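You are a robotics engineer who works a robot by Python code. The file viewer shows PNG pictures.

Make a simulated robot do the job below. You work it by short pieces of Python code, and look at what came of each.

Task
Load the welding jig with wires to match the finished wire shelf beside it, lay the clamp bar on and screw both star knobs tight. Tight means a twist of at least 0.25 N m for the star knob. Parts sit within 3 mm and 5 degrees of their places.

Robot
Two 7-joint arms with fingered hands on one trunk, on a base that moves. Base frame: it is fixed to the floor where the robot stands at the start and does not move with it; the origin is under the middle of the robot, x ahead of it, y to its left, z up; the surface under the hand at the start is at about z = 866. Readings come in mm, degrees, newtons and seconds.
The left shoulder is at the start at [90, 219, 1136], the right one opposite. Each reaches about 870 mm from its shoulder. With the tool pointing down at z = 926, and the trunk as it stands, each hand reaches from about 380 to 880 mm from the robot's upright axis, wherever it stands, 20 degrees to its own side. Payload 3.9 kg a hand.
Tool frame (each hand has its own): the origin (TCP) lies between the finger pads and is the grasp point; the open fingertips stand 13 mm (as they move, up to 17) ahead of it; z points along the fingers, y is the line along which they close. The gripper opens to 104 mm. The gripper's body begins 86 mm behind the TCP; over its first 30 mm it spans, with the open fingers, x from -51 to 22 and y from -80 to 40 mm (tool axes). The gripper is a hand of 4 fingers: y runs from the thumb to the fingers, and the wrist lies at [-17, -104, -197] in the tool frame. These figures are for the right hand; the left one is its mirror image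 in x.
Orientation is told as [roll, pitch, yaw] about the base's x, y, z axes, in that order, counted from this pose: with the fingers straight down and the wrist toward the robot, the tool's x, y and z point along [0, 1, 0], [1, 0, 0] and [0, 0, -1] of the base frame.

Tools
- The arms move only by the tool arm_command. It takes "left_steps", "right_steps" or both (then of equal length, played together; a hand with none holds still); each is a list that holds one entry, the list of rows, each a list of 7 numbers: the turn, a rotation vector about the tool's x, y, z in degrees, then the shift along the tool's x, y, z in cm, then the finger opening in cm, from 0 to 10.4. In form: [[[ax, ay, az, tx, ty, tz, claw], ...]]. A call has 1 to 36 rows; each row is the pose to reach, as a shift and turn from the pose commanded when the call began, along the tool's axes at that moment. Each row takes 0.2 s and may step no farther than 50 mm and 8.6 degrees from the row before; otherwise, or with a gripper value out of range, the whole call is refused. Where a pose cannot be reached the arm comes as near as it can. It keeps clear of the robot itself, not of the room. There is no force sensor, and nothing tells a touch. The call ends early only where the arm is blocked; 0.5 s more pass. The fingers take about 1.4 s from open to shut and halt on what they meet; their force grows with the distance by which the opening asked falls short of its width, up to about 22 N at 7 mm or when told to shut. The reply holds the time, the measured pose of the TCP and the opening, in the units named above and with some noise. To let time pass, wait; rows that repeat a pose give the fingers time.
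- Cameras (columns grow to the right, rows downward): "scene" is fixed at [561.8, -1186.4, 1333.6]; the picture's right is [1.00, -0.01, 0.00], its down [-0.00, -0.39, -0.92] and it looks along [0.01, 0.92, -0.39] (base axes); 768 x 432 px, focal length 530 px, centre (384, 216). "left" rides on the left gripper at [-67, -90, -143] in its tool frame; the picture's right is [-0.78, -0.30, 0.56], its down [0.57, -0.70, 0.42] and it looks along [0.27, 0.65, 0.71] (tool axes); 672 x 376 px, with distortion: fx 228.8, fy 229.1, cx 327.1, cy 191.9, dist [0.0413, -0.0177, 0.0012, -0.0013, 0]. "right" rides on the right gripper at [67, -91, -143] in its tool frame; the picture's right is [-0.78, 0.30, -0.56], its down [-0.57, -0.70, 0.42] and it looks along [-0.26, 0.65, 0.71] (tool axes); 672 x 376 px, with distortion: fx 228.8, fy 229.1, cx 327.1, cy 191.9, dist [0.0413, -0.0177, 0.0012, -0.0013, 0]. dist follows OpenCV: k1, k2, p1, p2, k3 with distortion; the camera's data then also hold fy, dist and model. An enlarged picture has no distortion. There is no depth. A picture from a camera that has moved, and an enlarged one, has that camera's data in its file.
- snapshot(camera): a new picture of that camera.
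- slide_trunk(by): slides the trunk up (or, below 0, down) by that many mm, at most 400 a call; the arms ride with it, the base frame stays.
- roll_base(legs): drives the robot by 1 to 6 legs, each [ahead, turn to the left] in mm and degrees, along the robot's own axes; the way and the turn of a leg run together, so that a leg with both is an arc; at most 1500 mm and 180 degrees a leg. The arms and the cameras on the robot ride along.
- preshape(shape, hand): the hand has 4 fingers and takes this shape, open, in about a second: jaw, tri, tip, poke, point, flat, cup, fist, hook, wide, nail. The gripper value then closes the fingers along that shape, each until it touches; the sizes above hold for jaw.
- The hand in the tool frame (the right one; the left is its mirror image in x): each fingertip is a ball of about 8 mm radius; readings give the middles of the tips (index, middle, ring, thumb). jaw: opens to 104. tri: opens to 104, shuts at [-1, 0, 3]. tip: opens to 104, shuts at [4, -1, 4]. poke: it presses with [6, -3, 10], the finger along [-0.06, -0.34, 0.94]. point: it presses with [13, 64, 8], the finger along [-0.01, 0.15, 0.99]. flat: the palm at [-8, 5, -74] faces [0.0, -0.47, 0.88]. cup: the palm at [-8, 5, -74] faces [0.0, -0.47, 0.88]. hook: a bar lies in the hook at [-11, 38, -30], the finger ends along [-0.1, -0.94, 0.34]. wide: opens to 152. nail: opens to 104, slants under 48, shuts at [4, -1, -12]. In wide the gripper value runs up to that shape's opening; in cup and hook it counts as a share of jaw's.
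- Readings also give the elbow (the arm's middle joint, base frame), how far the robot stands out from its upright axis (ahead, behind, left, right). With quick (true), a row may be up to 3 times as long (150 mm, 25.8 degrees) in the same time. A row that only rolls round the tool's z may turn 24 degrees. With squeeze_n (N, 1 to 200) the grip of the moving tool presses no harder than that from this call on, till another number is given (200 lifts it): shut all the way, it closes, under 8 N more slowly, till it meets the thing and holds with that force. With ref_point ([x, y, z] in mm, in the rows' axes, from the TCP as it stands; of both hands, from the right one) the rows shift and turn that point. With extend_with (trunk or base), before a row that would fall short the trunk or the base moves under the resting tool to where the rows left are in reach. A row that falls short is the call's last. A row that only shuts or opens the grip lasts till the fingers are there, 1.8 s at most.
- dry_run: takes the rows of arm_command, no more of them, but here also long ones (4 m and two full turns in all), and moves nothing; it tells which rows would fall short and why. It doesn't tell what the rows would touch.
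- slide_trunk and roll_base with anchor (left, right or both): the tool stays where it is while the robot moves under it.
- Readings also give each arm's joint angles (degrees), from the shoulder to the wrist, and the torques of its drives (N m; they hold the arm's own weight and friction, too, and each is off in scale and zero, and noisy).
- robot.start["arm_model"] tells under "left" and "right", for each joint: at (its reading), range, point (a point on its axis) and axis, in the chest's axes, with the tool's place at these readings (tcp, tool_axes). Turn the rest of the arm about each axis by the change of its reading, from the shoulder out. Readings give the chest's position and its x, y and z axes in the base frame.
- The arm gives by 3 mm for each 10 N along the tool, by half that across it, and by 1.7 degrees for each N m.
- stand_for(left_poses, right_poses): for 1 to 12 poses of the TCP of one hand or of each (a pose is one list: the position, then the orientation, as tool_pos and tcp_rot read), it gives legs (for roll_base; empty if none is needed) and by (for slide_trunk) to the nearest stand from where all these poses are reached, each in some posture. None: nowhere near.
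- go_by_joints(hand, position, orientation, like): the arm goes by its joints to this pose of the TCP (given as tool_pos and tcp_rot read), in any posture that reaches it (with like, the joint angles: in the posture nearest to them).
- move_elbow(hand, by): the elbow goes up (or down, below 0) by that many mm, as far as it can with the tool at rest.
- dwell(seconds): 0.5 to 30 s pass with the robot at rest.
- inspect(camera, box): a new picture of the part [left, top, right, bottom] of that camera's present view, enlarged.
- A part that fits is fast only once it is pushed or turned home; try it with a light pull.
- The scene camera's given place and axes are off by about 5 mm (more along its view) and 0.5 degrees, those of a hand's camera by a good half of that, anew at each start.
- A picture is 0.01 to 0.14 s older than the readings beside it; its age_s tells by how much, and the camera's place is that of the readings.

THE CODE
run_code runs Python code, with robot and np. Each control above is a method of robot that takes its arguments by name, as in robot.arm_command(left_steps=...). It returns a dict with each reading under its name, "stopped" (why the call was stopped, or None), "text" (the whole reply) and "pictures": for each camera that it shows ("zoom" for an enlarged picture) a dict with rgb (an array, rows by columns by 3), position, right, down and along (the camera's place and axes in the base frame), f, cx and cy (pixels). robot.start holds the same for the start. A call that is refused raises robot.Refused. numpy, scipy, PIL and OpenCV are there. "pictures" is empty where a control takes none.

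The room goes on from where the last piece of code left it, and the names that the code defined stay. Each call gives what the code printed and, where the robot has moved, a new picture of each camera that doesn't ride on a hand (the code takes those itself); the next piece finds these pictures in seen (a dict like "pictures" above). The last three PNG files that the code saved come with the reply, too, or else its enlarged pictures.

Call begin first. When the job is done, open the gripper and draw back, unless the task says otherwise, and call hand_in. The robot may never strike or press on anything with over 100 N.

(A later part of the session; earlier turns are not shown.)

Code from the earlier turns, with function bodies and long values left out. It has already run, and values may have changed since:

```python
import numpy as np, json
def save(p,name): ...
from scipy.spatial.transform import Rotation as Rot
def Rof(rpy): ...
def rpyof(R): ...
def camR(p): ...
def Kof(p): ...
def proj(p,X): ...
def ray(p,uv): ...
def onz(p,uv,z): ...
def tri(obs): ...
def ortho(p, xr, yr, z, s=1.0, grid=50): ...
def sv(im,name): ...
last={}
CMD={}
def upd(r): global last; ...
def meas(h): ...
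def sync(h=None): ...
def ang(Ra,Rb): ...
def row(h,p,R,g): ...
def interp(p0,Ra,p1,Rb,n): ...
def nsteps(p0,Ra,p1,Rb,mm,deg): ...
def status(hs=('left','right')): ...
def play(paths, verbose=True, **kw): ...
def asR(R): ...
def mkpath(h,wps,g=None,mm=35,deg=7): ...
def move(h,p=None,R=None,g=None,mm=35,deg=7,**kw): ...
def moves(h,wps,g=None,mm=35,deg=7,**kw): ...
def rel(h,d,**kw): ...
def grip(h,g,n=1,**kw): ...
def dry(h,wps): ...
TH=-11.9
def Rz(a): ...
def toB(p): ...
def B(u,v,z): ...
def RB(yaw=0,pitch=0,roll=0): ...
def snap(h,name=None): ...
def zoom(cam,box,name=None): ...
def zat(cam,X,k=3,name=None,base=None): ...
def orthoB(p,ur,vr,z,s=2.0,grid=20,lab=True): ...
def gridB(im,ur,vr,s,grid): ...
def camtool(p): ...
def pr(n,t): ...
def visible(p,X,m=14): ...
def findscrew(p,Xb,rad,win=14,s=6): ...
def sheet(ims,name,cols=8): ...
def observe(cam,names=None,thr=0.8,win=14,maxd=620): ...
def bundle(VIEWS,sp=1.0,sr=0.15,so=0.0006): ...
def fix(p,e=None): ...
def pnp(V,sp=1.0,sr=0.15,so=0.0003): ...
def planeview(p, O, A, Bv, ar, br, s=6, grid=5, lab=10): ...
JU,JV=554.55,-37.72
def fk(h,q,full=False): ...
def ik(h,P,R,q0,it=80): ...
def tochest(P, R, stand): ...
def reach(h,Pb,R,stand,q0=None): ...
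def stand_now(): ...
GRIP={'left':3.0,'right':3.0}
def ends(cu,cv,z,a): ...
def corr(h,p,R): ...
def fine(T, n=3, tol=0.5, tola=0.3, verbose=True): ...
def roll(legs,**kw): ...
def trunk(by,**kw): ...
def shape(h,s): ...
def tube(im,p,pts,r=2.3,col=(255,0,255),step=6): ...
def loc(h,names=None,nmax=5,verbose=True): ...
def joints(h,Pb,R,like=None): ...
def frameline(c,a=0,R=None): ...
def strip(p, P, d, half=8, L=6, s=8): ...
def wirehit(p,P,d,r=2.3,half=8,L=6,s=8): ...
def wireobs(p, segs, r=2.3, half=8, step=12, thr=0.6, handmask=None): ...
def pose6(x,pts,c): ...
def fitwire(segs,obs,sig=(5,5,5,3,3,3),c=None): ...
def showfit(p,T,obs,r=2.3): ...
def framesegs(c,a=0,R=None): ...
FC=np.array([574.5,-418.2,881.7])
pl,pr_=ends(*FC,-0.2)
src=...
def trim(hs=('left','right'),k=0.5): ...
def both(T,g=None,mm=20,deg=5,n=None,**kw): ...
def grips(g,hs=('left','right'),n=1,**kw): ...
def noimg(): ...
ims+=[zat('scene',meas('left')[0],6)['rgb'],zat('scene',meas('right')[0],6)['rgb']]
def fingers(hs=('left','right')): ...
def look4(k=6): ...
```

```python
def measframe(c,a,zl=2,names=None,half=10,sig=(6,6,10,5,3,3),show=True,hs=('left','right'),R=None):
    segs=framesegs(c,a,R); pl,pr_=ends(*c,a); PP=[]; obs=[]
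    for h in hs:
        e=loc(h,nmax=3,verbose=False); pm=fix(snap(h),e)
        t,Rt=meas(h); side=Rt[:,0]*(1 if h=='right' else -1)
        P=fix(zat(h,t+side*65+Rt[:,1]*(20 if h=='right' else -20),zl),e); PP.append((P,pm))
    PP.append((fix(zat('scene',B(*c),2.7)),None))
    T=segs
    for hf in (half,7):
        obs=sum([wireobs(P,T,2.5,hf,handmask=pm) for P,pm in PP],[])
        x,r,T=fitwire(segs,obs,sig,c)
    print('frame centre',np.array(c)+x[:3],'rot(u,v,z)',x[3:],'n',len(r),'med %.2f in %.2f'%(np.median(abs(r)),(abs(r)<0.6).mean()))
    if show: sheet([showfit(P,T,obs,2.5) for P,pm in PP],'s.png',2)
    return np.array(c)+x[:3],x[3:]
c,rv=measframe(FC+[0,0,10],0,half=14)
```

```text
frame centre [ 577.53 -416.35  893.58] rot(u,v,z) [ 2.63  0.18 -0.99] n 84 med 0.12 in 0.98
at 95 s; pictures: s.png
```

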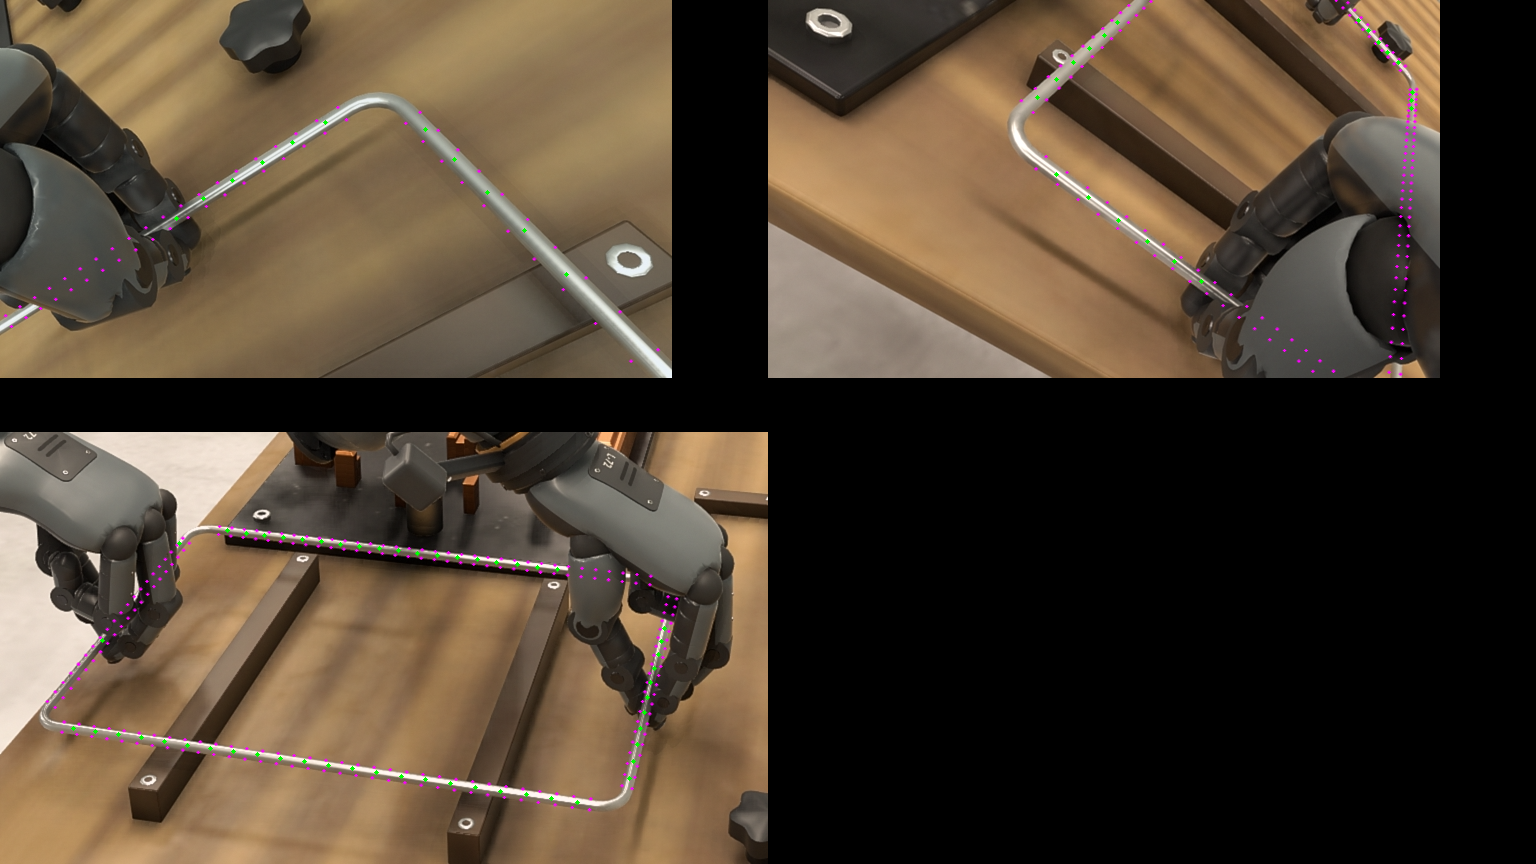

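```python
both({h:(CMD[h][0]+[0,0,-6],CMD[h][1]) for h in('left','right')},mm=3)
play({h:[(CMD[h][0],CMD[h][1],g) for g in (0.35,0.7,1.05,1.4,1.75,2.1)] for h in('left','right')})
fingers()
c,rv=measframe(FC,0,half=12)
```

```text
left pos [ 623.3 -558.9  877.4] uv [ 725.15 -418.36  877.4 ] rpy [-0.2, -0.1, -12.2] w 0.1 err [ 0.71  0.22 -0.8 ] 0.2 deg q [57.4, 44.4, -61.5, 83.2, 34.8, -76.9, 81.8]
right pos [ 329.5 -496.2  878.3] uv [ 424.74 -417.59  878.3 ] rpy [0.0, 0.1, -12.1] w 0.0 err [0.25 0.03 0.1 ] 0.1 deg q [54.0, 40.9, -74.8, 127.1, 26.9, -76.4, 69.3]
left pos [ 623.1 -560.4  877.3] uv [ 725.27 -419.87  877.3 ] rpy [-0.2, -0.1, -12.2] w 18.8 err [ 0.51 -1.28 -0.9 ] 0.2 deg q [57.5, 44.5, -61.5, 83.3, 34.9, -76.9, 81.8]
right pos [ 329.5 -496.3  878.8] uv [ 424.76 -417.69  878.8 ] rpy [0.0, 0.1, -12.1] w 21.8 err [ 0.25 -0.07  0.6 ] 0.1 deg q [54.1, 40.9, -74.8, 127.1, 26.9, -76.4, 69.3]
left 18.8 [[-7.6, 19.6, 4.4], [11.1, 18.0, 4.8], [30.3, -6.9, -54.1], [0.8, -18.6, 2.8]]
right 21.8 [[7.9, 18.1, 4.2], [-10.3, 18.8, 3.7], [-30.1, -6.9, -53.9], [0.1, -18.6, 3.0]]
frame centre [ 576.   -417.48  884.99] rot(u,v,z) [ 1.71  0.24 -0.61] n 90 med 0.19 in 0.76
at 99 s; pictures: scene, s.png
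```

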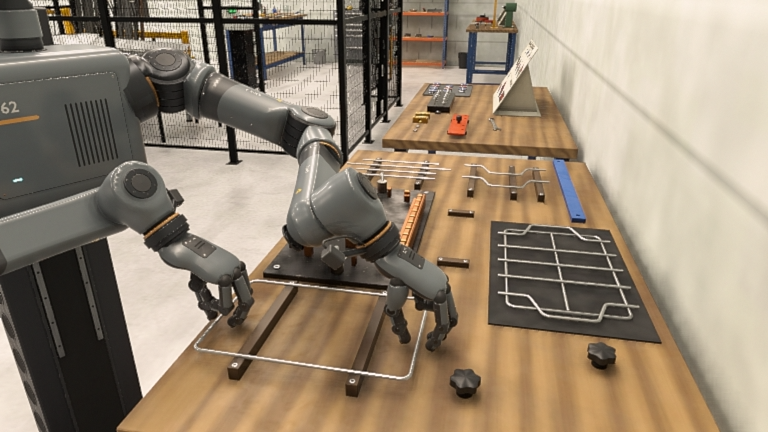

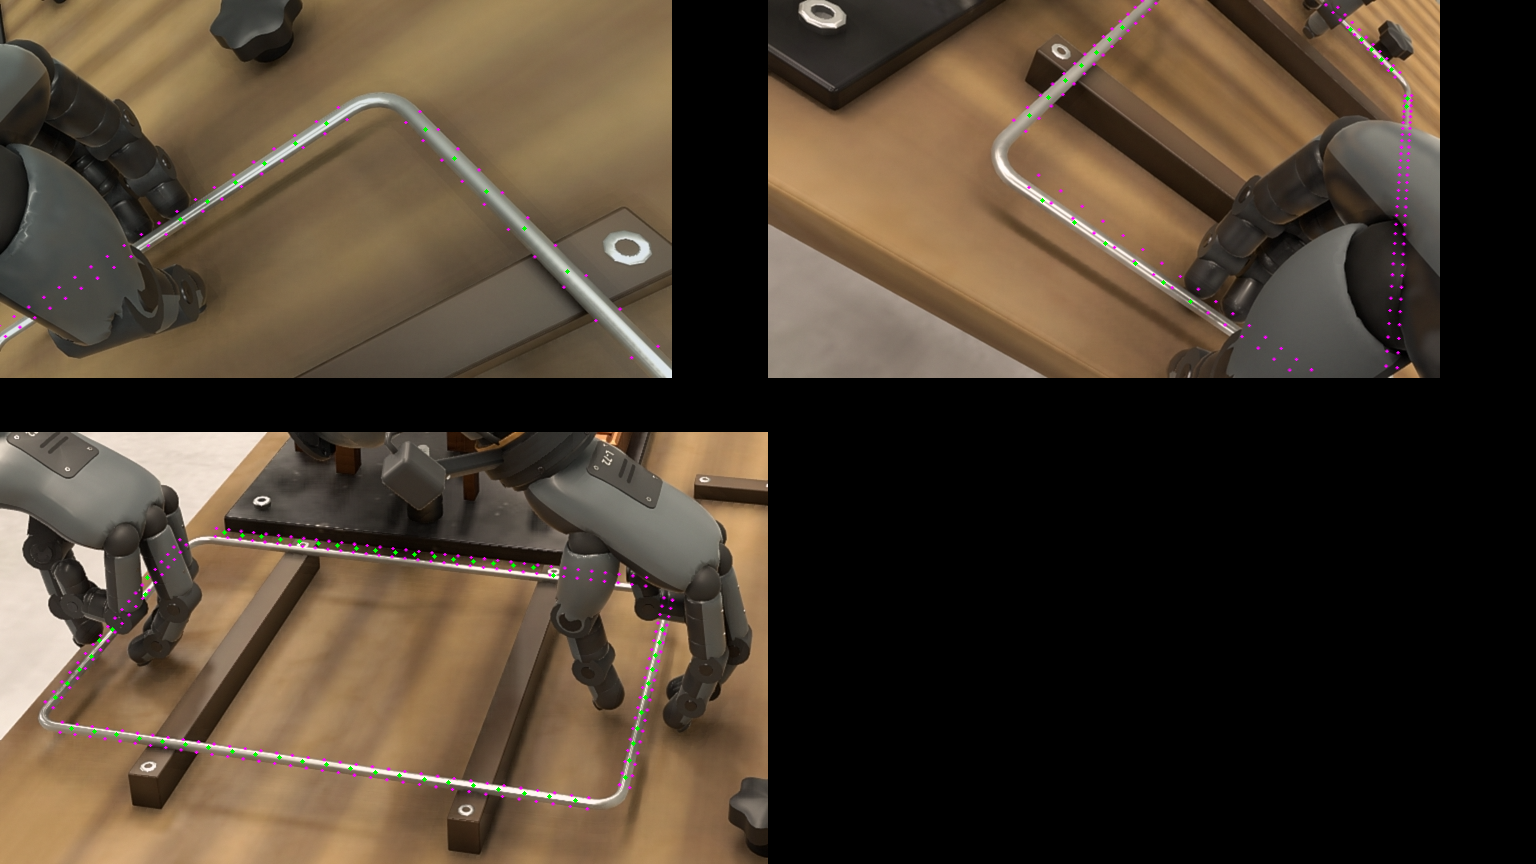

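```python
s=open('h10.py').read().replace("else 0),i))","else 0)-1.5*max(0,np.median(ins[:,1])-0.75),i))"); open('h10.py','w').write(s); exec(s)
c,rv=measframe(FC,0,half=9,sig=(6,6,0.5,0.2,0.2,3),show=False)
FC=c.copy(); FA=rv[2]; pl,pr_=ends(*FC,FA)
trim(k=0.4)
both({'left':(B(pl[0],pl[1],886.3),RB(FA)),'right':(B(pr_[0],pr_[1],886.3),RB(FA))},mm=6)
play({h:[(CMD[h][0],CMD[h][1],g) for g in (1.6,1.2,0.8,0.8)] for h in('left','right')}); fingers()
grips(0.25,n=3); fingers()
c,rv=measframe(FC,FA,half=9,show=False)
look4()
```

```text
frame centre [ 575.92 -416.76  881.86] rot(u,v,z) [ 0.12 -0.08 -0.97] n 94 med 0.12 in 0.94
left pos [ 623.3 -558.2  886.5] uv [ 725.01 -417.68  886.5 ] rpy [-0.3, -0.2, -12.7] w 18.9 err [-0.54  1.76  0.2 ] 0.4 deg q [58.0, 44.9, -60.9, 83.7, 35.6, -77.3, 80.7]
right pos [ 331.7 -494.9  886.7] uv [ 426.62 -415.87  886.7 ] rpy [-0.1, 0.0, -12.9] w 21.9 err [ 0.33 -1.74  0.4 ] 0.1 deg q [54.7, 40.2, -74.1, 127.5, 27.7, -78.1, 70.1]
left pos [ 623.3 -558.2  886.2] uv [ 725.01 -417.68  886.2 ] rpy [-0.3, -0.2, -12.7] w 8.5 err [-0.54  1.76 -0.1 ] 0.4 deg q [57.9, 44.9, -60.9, 83.6, 35.5, -77.3, 80.8]
right pos [ 331.8 -495.   886.7] uv [ 426.74 -415.94  886.7 ] rpy [-0.1, 0.0, -12.8] w 7.2 err [ 0.43 -1.84  0.4 ] 0.1 deg q [54.7, 40.2, -74.1, 127.5, 27.6, -78.1, 70.1]
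left 8.5 [[-8.7, 12.1, 4.7], [11.1, 12.2, 3.4], [30.3, -6.9, -54.1], [-0.3, -12.6, 3.0]]
right 7.2 [[8.4, 10.7, 3.0], [-10.7, 11.7, 2.8], [-29.8, -7.6, -55.5], [-0.1, -8.3, 1.1]]
left pos [ 622.9 -558.2  886.3] uv [ 724.62 -417.76  886.3 ] rpy [-0.3, -0.2, -12.7] w 6.5 err [-0.94  1.76  0.  ] 0.4 deg q [57.9, 44.9, -60.9, 83.7, 35.6, -77.3, 80.8]
right pos [ 332.2 -495.2  886.9] uv [ 427.17 -416.06  886.9 ] rpy [-0.1, -0.1, -12.8] w 3.7 err [ 0.83 -2.04  0.6 ] 0.2 deg q [54.7, 40.2, -74.0, 127.4, 27.6, -78.1, 70.0]
left 6.5 [[-7.0, 8.0, 2.8], [11.6, 7.3, 2.2], [30.6, -6.9, -62.8], [0.0, -7.4, 0.4]]
right 3.7 [[8.2, 8.9, 3.9], [-9.9, 9.5, 2.9], [-30.7, -6.7, -62.5], [0.0, -8.2, 2.4]]
frame centre [ 575.33 -416.94  881.83] rot(u,v,z) [ 0.1  -0.12  0.  ] n 93 med 0.13 in 0.94
at 104 s; pictures: scene, s.png
```

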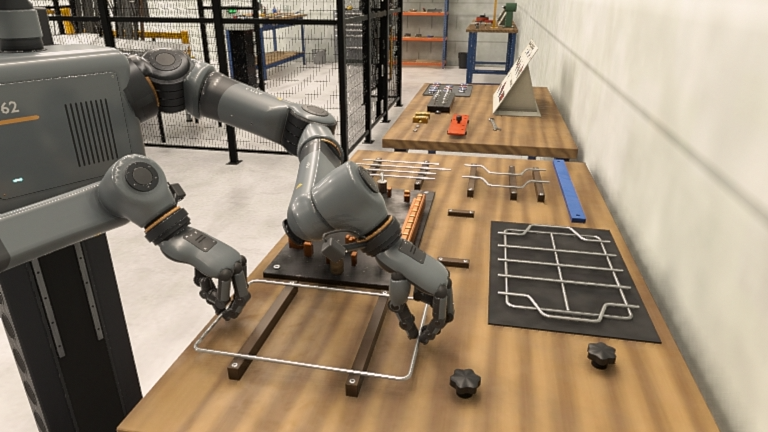

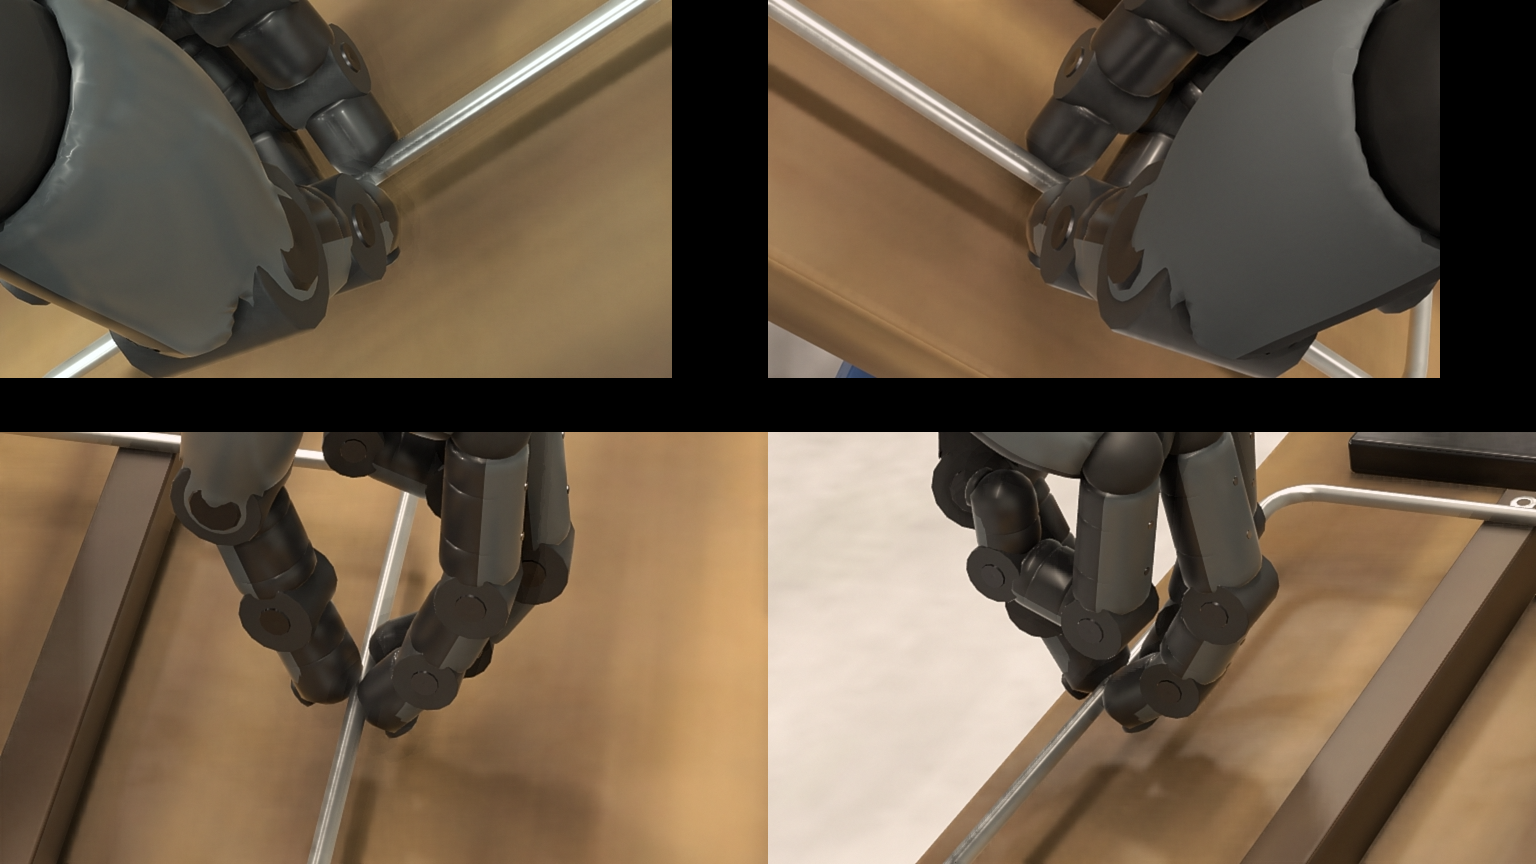

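```python
both({h:(CMD[h][0]+[0,0,8],CMD[h][1]) for h in('left','right')},mm=3); fingers()
c,rv=measframe(FC+[0,0,6],FA,half=10,show=False)
upd(robot.dwell(seconds=8)); fingers()
c,rv=measframe(c,FA,half=10)
```

```text
left pos [ 625.6 -559.4  892.1] uv [ 727.51 -418.38  892.1 ] rpy [-0.3, -0.2, -12.7] w 5.9 err [ 1.76  0.56 -2.2 ] 0.4 deg q [58.3, 45.2, -60.5, 84.2, 35.9, -78.0, 80.4]
right pos [ 331.4 -493.6  895.1] uv [ 426.06 -414.66  895.1 ] rpy [-0.1, 0.0, -12.8] w 4.5 err [ 0.03 -0.44  0.8 ] 0.1 deg q [55.3, 40.2, -73.2, 127.9, 28.7, -79.0, 69.9]
left 5.9 [[-7.0, 8.0, 2.8], [11.1, 8.3, 3.6], [29.9, -5.4, -64.5], [-0.4, -7.1, 2.3]]
right 4.5 [[8.2, 8.9, 3.9], [-10.5, 8.7, 3.0], [-29.8, -8.6, -54.8], [0.8, -10.2, 1.9]]
frame centre [ 576.12 -416.39  884.16] rot(u,v,z) [ 0.1  -1.59 -0.03] n 93 med 0.14 in 0.89
left 4.0 [[-8.1, 9.1, 4.0], [11.7, 9.0, 3.2], [30.1, -6.8, -54.3], [-0.6, -9.0, 3.2]]
right 5.1 [[8.2, 8.9, 3.9], [-10.5, 8.7, 3.0], [-29.9, -6.5, -54.1], [0.8, -10.2, 1.9]]
frame centre [ 576.1  -416.48  881.84] rot(u,v,z) [ 0.11 -0.11 -0.08] n 96 med 0.13 in 0.95
at 113 s; pictures: scene, s.png
```

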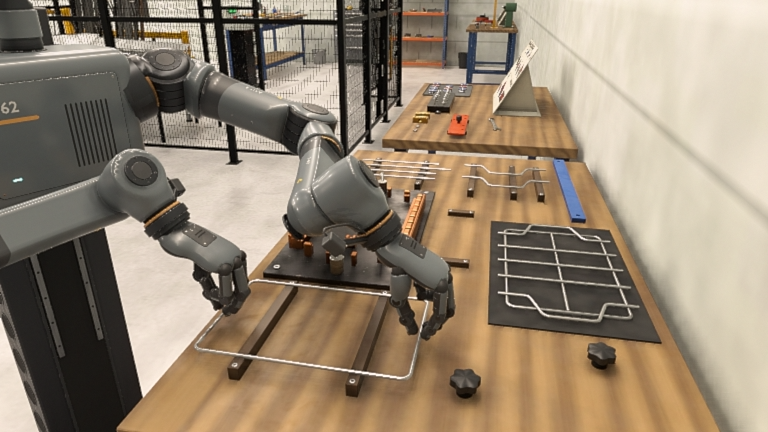

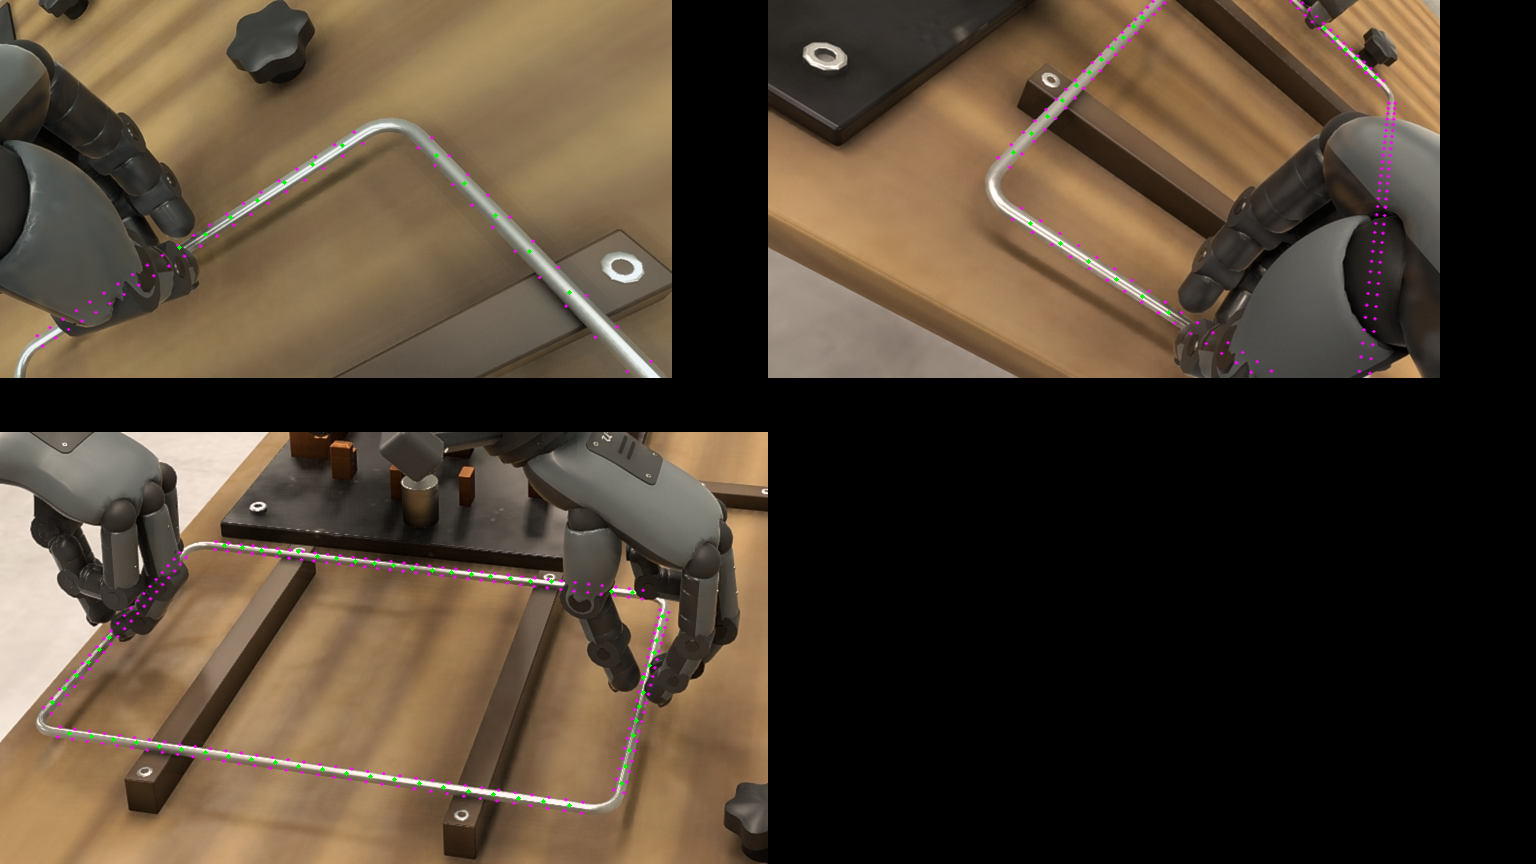

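```python
FC=np.array([576.1,-416.5,881.8]); FA=-1.05; pl,pr_=ends(*FC,FA)
grips(2.2,verbose=False); trim(k=0.6)
T={'left':(B(pl[0],pl[1]-1.5,877),RB(FA)),'right':(B(pr_[0],pr_[1]+1.5,877),RB(FA))}
both(T,mm=6); trim(k=0.4); both(T)
play({h:[(CMD[h][0],CMD[h][1],g) for g in (1.7,1.2,0.7,0.0,0.0,0.0)] for h in('left','right')}); fingers()
both({h:(CMD[h][0]+[0,0,8],CMD[h][1]) for h in('left','right')},mm=3); fingers()
c,rv=measframe(FC+[0,0,13],FA,half=10,show=False)
upd(robot.dwell(seconds=10)); fingers()
c,rv=measframe(c,FA,half=10,show=False); look4()
```

```text
left pos [ 624.3 -561.4  877. ] uv [ 726.65 -420.6   877.  ] rpy [0.1, 0.1, -13.0] w 23.3 err [0.59 0.03 0.  ] 0.2 deg q [57.4, 43.9, -61.3, 82.4, 35.0, -76.5, 80.4]
right pos [ 332.8 -492.   877.8] uv [ 427.1 -412.8  877.8] rpy [-0.1, 0.0, -12.8] w 23.2 err [ 0.84 -0.74  0.8 ] 0.2 deg q [54.3, 39.5, -75.5, 126.3, 26.1, -77.1, 70.6]
left pos [ 623.5 -560.1  877. ] uv [ 725.6  -419.49  877.  ] rpy [0.1, 0.1, -12.9] w 23.3 err [-0.21  1.33  0.  ] 0.1 deg q [57.4, 44.0, -61.3, 82.6, 34.9, -76.5, 80.6]
right pos [ 333.  -490.7  876. ] uv [ 427.03 -411.49  876.  ] rpy [-0.1, 0.0, -12.8] w 23.2 err [ 1.04  0.56 -1.  ] 0.2 deg q [54.2, 39.4, -75.6, 126.2, 26.0, -77.2, 70.7]
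left pos [ 624.  -560.3  876.5] uv [ 726.13 -419.59  876.5 ] rpy [0.0, 0.1, -12.9] w 0.4 err [ 0.29  1.13 -0.5 ] 0.1 deg q [57.4, 43.9, -61.3, 82.4, 34.9, -76.5, 80.5]
right pos [ 333.2 -491.3  876.3] uv [ 427.35 -412.03  876.3 ] rpy [-0.1, 0.0, -12.8] w 0.1 err [ 1.24 -0.04 -0.7 ] 0.2 deg q [54.1, 39.5, -75.6, 126.3, 25.9, -77.1, 70.7]
left 0.4 [[-6.2, 5.9, 3.3], [10.7, 2.6, 0.5], [29.9, -7.3, -56.4], [-0.4, -1.3, 0.2]]
right 0.1 [[7.2, 6.0, 3.1], [-11.6, 3.4, 2.2], [-30.0, -6.4, -59.2], [0.1, 0.2, 0.0]]
left pos [ 622.6 -562.7  884.2] uv [ 725.25 -422.22  884.2 ] rpy [0.1, 0.1, -12.9] w 0.2 err [-1.11 -1.27 -0.8 ] 0.1 deg q [57.9, 44.2, -60.8, 82.9, 35.3, -77.3, 80.2]
right pos [ 332.2 -492.3  884.5] uv [ 426.58 -413.22  884.5 ] rpy [-0.1, 0.0, -12.8] w 0.0 err [ 0.24 -1.04 -0.5 ] 0.2 deg q [54.7, 39.7, -74.7, 126.9, 27.0, -77.9, 70.4]
left 0.2 [[-6.2, 5.9, 3.3], [10.7, 2.6, 0.5], [29.0, -5.6, -64.4], [-0.4, -1.3, 0.2]]
right 0.0 [[7.2, 6.0, 3.1], [-11.6, 3.4, 2.2], [-30.0, -4.6, -64.1], [0.1, 0.2, 0.0]]
frame centre [ 580.2  -417.26  894.01] rot(u,v,z) [ 1.07 -0.18  0.19] n 90 med 0.12 in 0.97
left 0.2 [[-6.2, 5.9, 3.3], [10.7, 2.6, 0.5], [29.0, -5.6, -64.4], [-0.4, -1.3, 0.2]]
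right 0.0 [[7.2, 6.0, 3.1], [-11.6, 3.4, 2.2], [-30.0, -4.6, -64.1], [0.1, 0.2, 0.0]]
frame centre [ 580.14 -417.2   893.86] rot(u,v,z) [ 1.09 -0.14  0.24] n 91 med 0.11 in 0.90
at 129 s; pictures: scene, s.png
```

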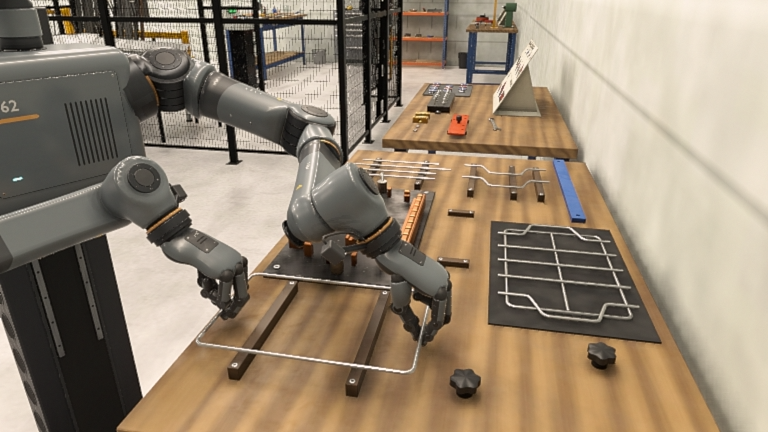

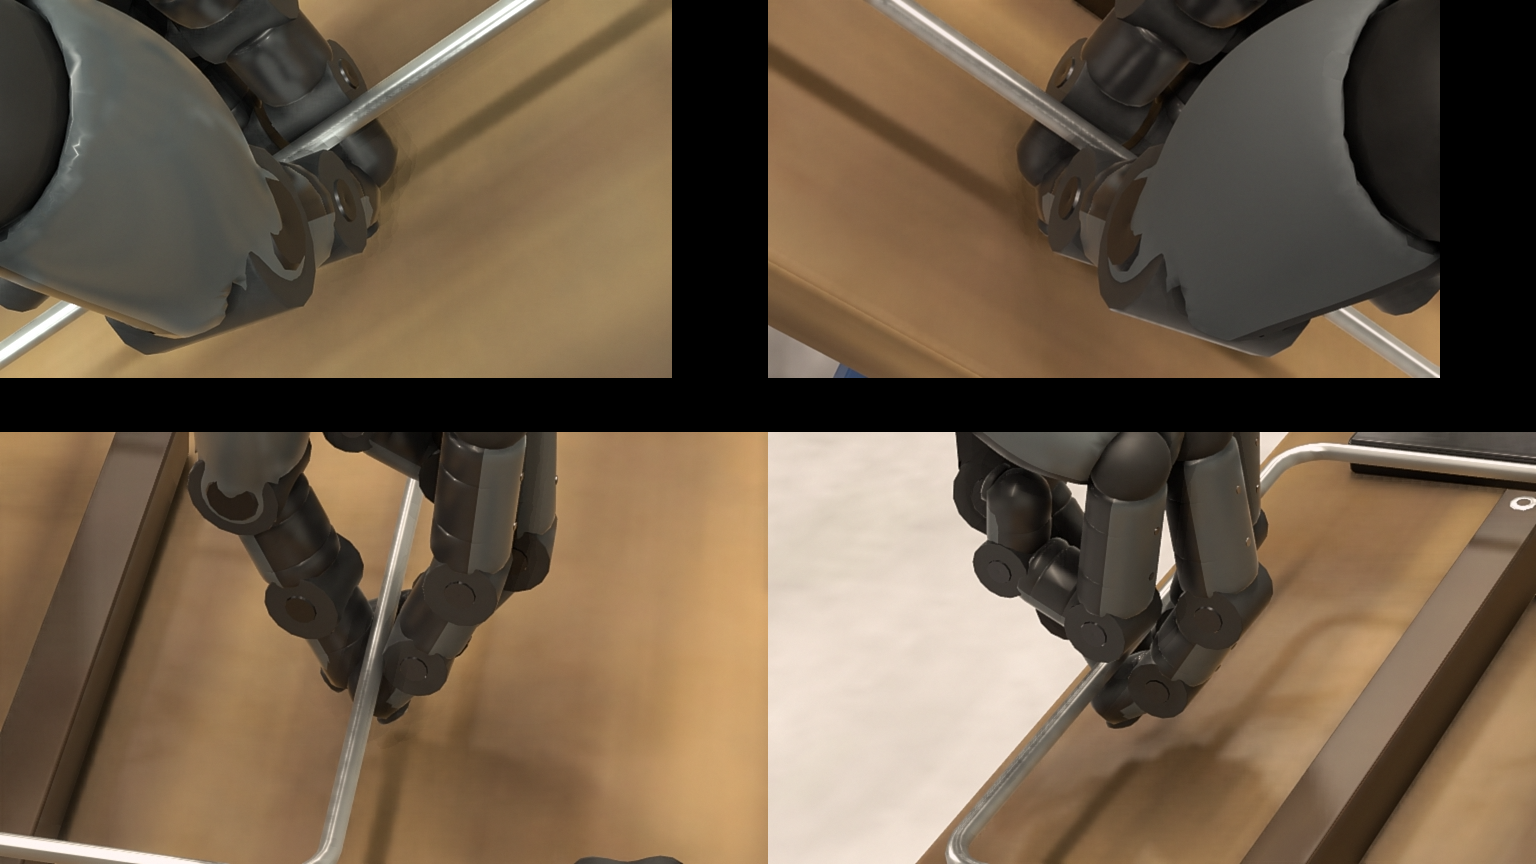

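```python
src='''
def rigid(c0,c1,rv,hs=('left','right'),mm=15,deg=3):
    # bench coords: turn by rotvec rv (deg) about c0 and carry c0 to c1
    c0=B(*c0);c1=B(*c1); w=Rz(TH)@np.radians(np.array(rv,float))
    n=max(1,int(np.ceil(max(np.linalg.norm(c1-c0)/mm,np.degrees(np.linalg.norm(w))/deg))))
    fr=[i/n for i in range(1,n+1)]
    if n>=4:
        n+=2; x=np.arange(1,n+1)/n; fr=0.5*x+0.5*(0.5-0.5*np.cos(np.pi*x))
    P={}
    for h in hs:
        p,R=CMD[h]; P[h]=[(c0+(c1-c0)*f+Rot.from_rotvec(w*f).apply(p-c0),Rot.from_rotvec(w*f).as_matrix()@R,GRIP[h]) for f in fr]
    return P
def dryP(P,k=3):
    Q={h:(v[k-1::k]+[v[-1]])[-36:] for h,v in P.items()}
    return robot.dry_run(**{h+'_steps':[[row(h,*x) for x in v]] for h,v in Q.items()})['text']
def mid(): return toB((CMD['left'][0]+CMD['right'][0])/2)
'''
open('h12.py','w').write(src); exec(src)
play(rigid(mid(),mid()+[0,0,85],[0,0,0],mm=12))
roll([[0,20]]); status()
m0=mid(); st=stand_now(); 
tgt=np.array([JU,JV-4,m0[2]]); d=tgt-[st[0],st[1],0]; tgt_now=Rz(st[2]-20)@d+[st[0],st[1],0]
a_now=np.degrees(np.arctan2(*toB(CMD['left'][0]-CMD['right'][0])[1::-1])); print(m0,tgt_now,a_now)
P=rigid(m0,tgt_now,[0,0,(90-0.8+st[2]-20)-a_now]); print(len(P['left'])); print(dryP(P))
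```

```text
left pos [ 623.8 -562.4  969.1] uv [ 726.36 -421.68  969.1 ] rpy [0.0, 0.1, -12.9] w 0.2 err [ 0.09 -0.97 -0.9 ] 0.1 deg q [63.5, 47.1, -56.6, 86.8, 41.0, -84.9, 76.7]
right pos [ 333.3 -491.5  969.6] uv [ 427.49 -412.21  969.6 ] rpy [-0.1, 0.0, -12.8] w 0.0 err [ 1.34 -0.24 -0.4 ] 0.2 deg q [61.3, 40.4, -65.3, 131.7, 39.4, -86.1, 69.2]
stand [   3.85 -249.57   -9.3  1165.8 ]
left pos [ 690.9 -311.8  970. ] uv [ 740.35 -162.63  970.  ] rpy [0.0, 0.1, 7.0] w 0.2 err [0. 0. 0.] 0.0 deg q [63.5, 47.0, -56.5, 86.7, 40.9, -85.0, 76.6]
right pos [ 393.  -346.6  969.2] uv [ 456.02 -258.11  969.2 ] rpy [0.0, 0.0, 7.1] w 0.0 err [0. 0. 0.] 0.0 deg q [61.2, 40.4, -65.2, 131.7, 39.4, -86.0, 69.2]
[ 598.19 -210.37  969.6 ] [ 585.82 -337.82  969.6 ] 18.56296362747104
16
every row is in reach
left fingertips at the last pose, as now bent (base frame): [[612.0, -342.0, 967.0], [596.0, -333.0, 969.0], [577.0, -325.0, 1034.0], [603.0, -342.0, 970.0]]
right fingertips at the last pose, as now bent (base frame): [[403.0, -553.0, 967.0], [414.0, -568.0, 968.0], [423.0, -587.0, 1034.0], [403.0, -563.0, 970.0]]
at 134 s; pictures: scene
```

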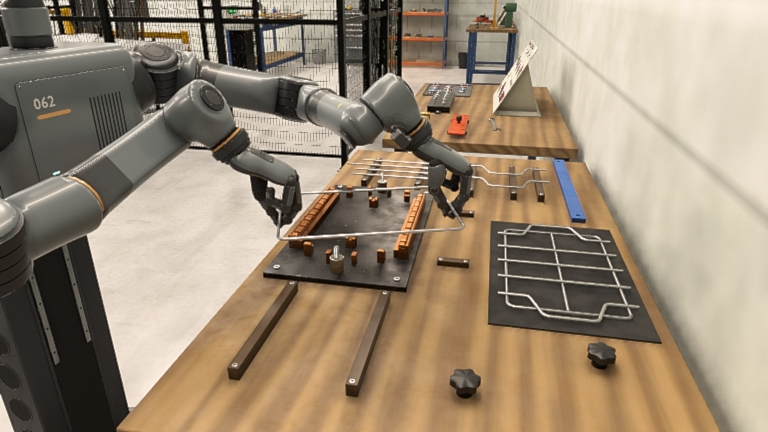

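```python
ok=play(P)
if ok:
    roll([[0,20-stand_now()[2]]]); status(); print(mid())
    c,rv=measframe(mid()+[0,4,9.4],90,half=12)
```

```text
left pos [ 604.5 -341.8  968.9] uv [ 661.99 -209.8   968.9 ] rpy [0.2, 0.0, 48.4] w 0.3 err [ 0.59 -1.89 -1.1 ] 0.2 deg q [72.2, 37.6, -64.9, 87.9, 50.4, -115.5, 124.2]
right pos [ 403.8 -561.9  970.4] uv [ 510.99 -466.56  970.4 ] rpy [0.0, -0.2, 48.5] w 0.0 err [0.58 0.9  1.2 ] 0.2 deg q [50.6, 71.7, -44.0, 118.0, 96.4, -60.7, -17.0]
stand [   3.04 -249.64   20.4  1165.3 ]
left pos [568.2 -10.7 969.3] uv [558.2 106.7 969.3] rpy [0.2, 0.0, 77.7] w 0.3 err [0. 0. 0.] 0.0 deg q [72.0, 37.5, -65.0, 87.8, 50.2, -115.3, 124.2]
right pos [ 500.7 -301.   968.7] uv [ 552.01 -191.28  968.7 ] rpy [0.1, -0.1, 77.6] w 0.0 err [0. 0. 0.] 0.0 deg q [50.9, 71.7, -44.7, 118.0, 96.3, -60.2, -17.0]
[555.1  -42.29 969.  ]
frame centre [555.73 -37.43 980.26] rot(u,v,z) [ 0.19  1.41 -0.23] n 61 med 0.15 in 0.85
at 140 s; pictures: scene, s.png
```

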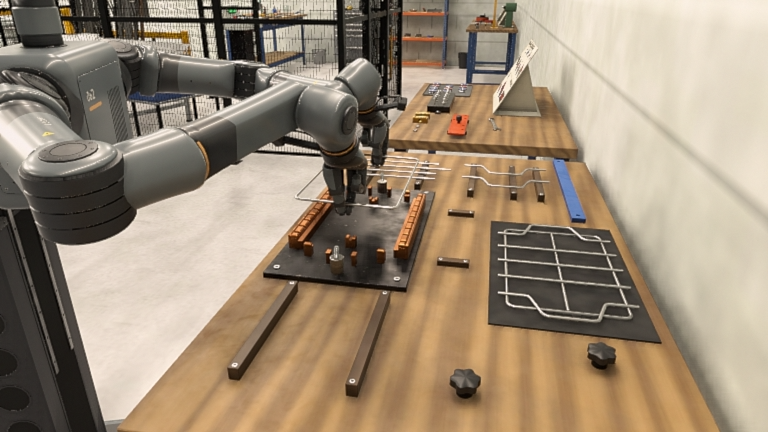

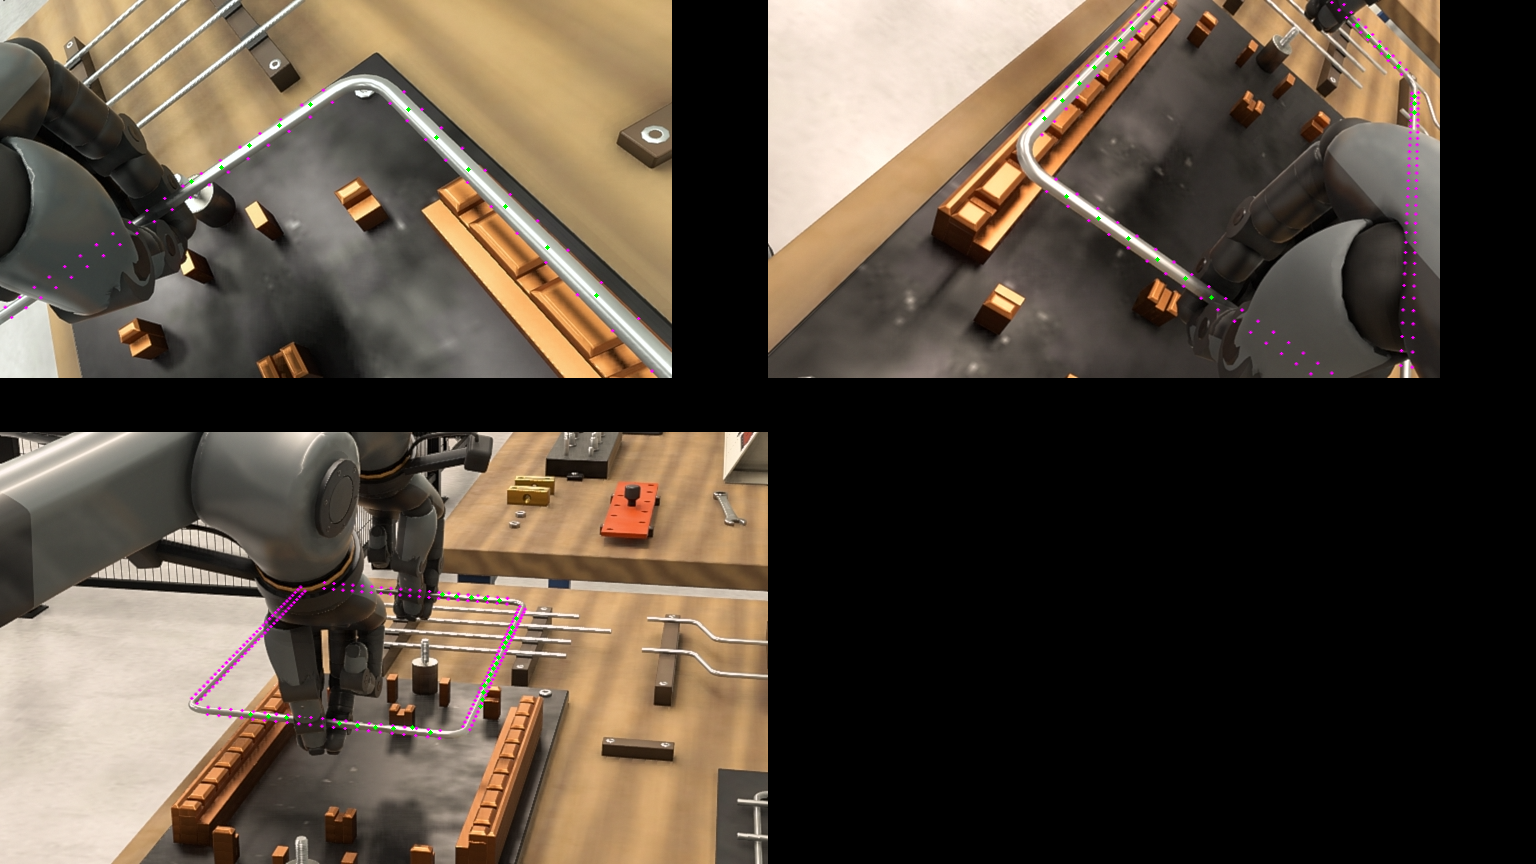

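```python
P=rigid(c,[JU,JV,925],-rv,mm=8)
for h,sg in(('left',1),('right',-1)):
    n=len(P[h]); P[h]=[(p+B(0,sg*0.8,0)*(i+1)/n,R,g) for i,(p,R,g) in enumerate(P[h])]
play(P)
c,rv=measframe([JU,JV,925],90,half=9)
```

```text
left pos [566.3 -10.1 914. ] uv [556.21 106.89 914.  ] rpy [-1.1, 0.1, 77.6] w 0.2 err [-0.54 -0.18  0.38] 0.4 deg q [73.7, 39.8, -76.8, 88.7, 54.4, -105.2, 131.5]
right pos [ 500.6 -302.9  914.3] uv [ 552.3  -193.16  914.3 ] rpy [-1.5, 0.2, 77.8] w 0.0 err [ 0.41 -0.84  0.43] 0.2 deg q [46.2, 69.6, -48.9, 117.7, 88.7, -54.7, -18.3]
frame centre [555.19 -37.4  925.27] rot(u,v,z) [-0.06  0.19  0.09] n 77 med 0.11 in 0.87
at 143 s; pictures: scene, s.png
```

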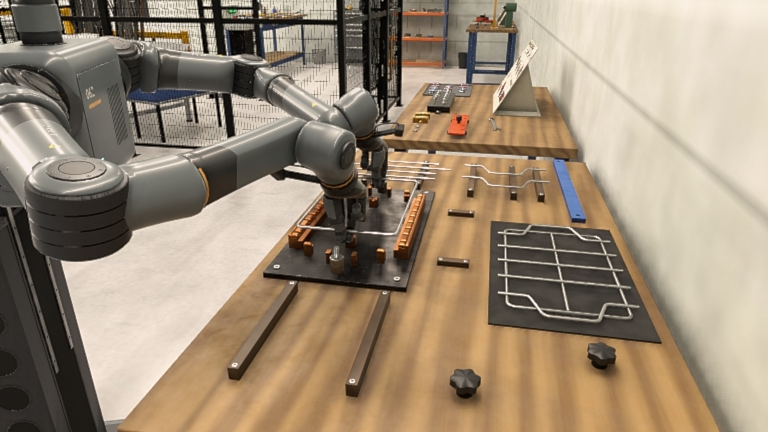

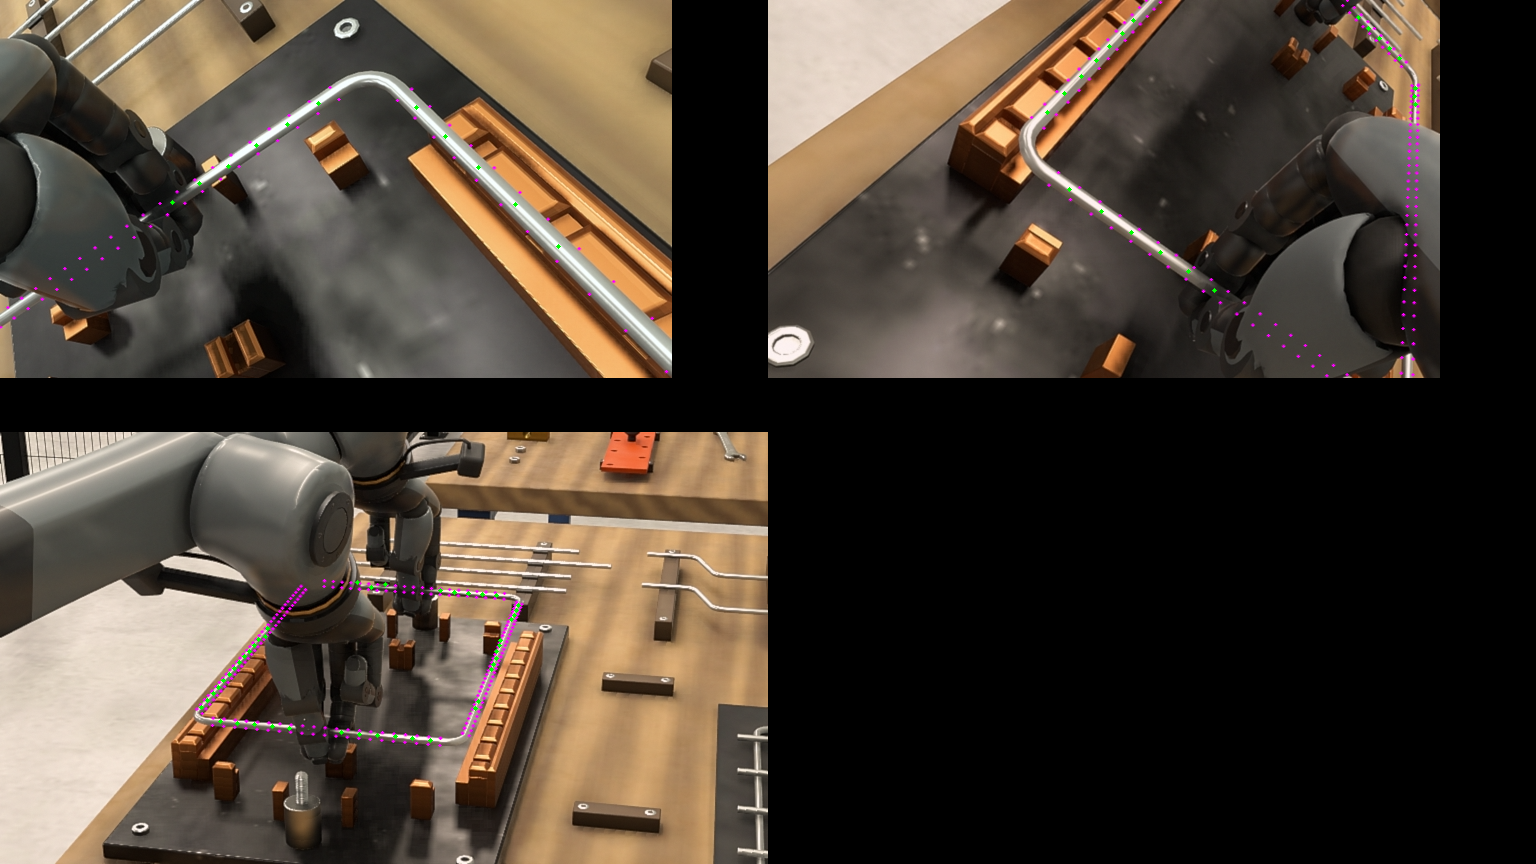

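```python
play(rigid(c,[JU,JV+0.4,905],-rv*0.7,mm=5))
c,rv=measframe([JU,JV,905],90,half=8,show=False)
play(rigid(c,[JU,JV+0.4,896.8],-rv*0.7,mm=3))
c,rv=measframe([JU,JV,897],90,half=8)
```

```text
left pos [566.  -10.7 893.5] uv [556.04 106.24 893.5 ] rpy [-1.1, 0.1, 77.6] w 0.3 err [-0.41 -0.96  0.04] 0.4 deg q [72.1, 38.8, -77.7, 87.8, 53.0, -103.7, 132.2]
right pos [ 500.7 -302.8  894. ] uv [ 552.38 -193.05  894.  ] rpy [-1.5, 0.2, 77.8] w 0.0 err [ 1.26 -0.99  0.52] 0.2 deg q [44.6, 68.7, -50.2, 117.1, 86.6, -53.1, -18.8]
frame centre [554.03 -37.86 904.89] rot(u,v,z) [-0.14  0.56  0.11] n 84 med 0.20 in 0.88
left pos [566.1 -10.6 885.4] uv [556.12 106.36 885.4 ] rpy [-1.6, 0.0, 77.7] w 0.3 err [-1.19 -1.24 -0.24] 0.2 deg q [71.4, 38.6, -78.2, 87.4, 52.0, -102.8, 132.6]
right pos [ 500.8 -302.8  885.4] uv [ 552.48 -193.03  885.4 ] rpy [-2.0, 0.1, 77.7] w 0.0 err [ 0.85 -1.47  0.3 ] 0.2 deg q [43.9, 68.2, -50.9, 116.9, 85.0, -52.1, -18.8]
frame centre [554.44 -36.16 897.23] rot(u,v,z) [ 0.38 -0.91 -0.15] n 87 med 0.17 in 0.78
at 146 s; pictures: scene, s.png
```

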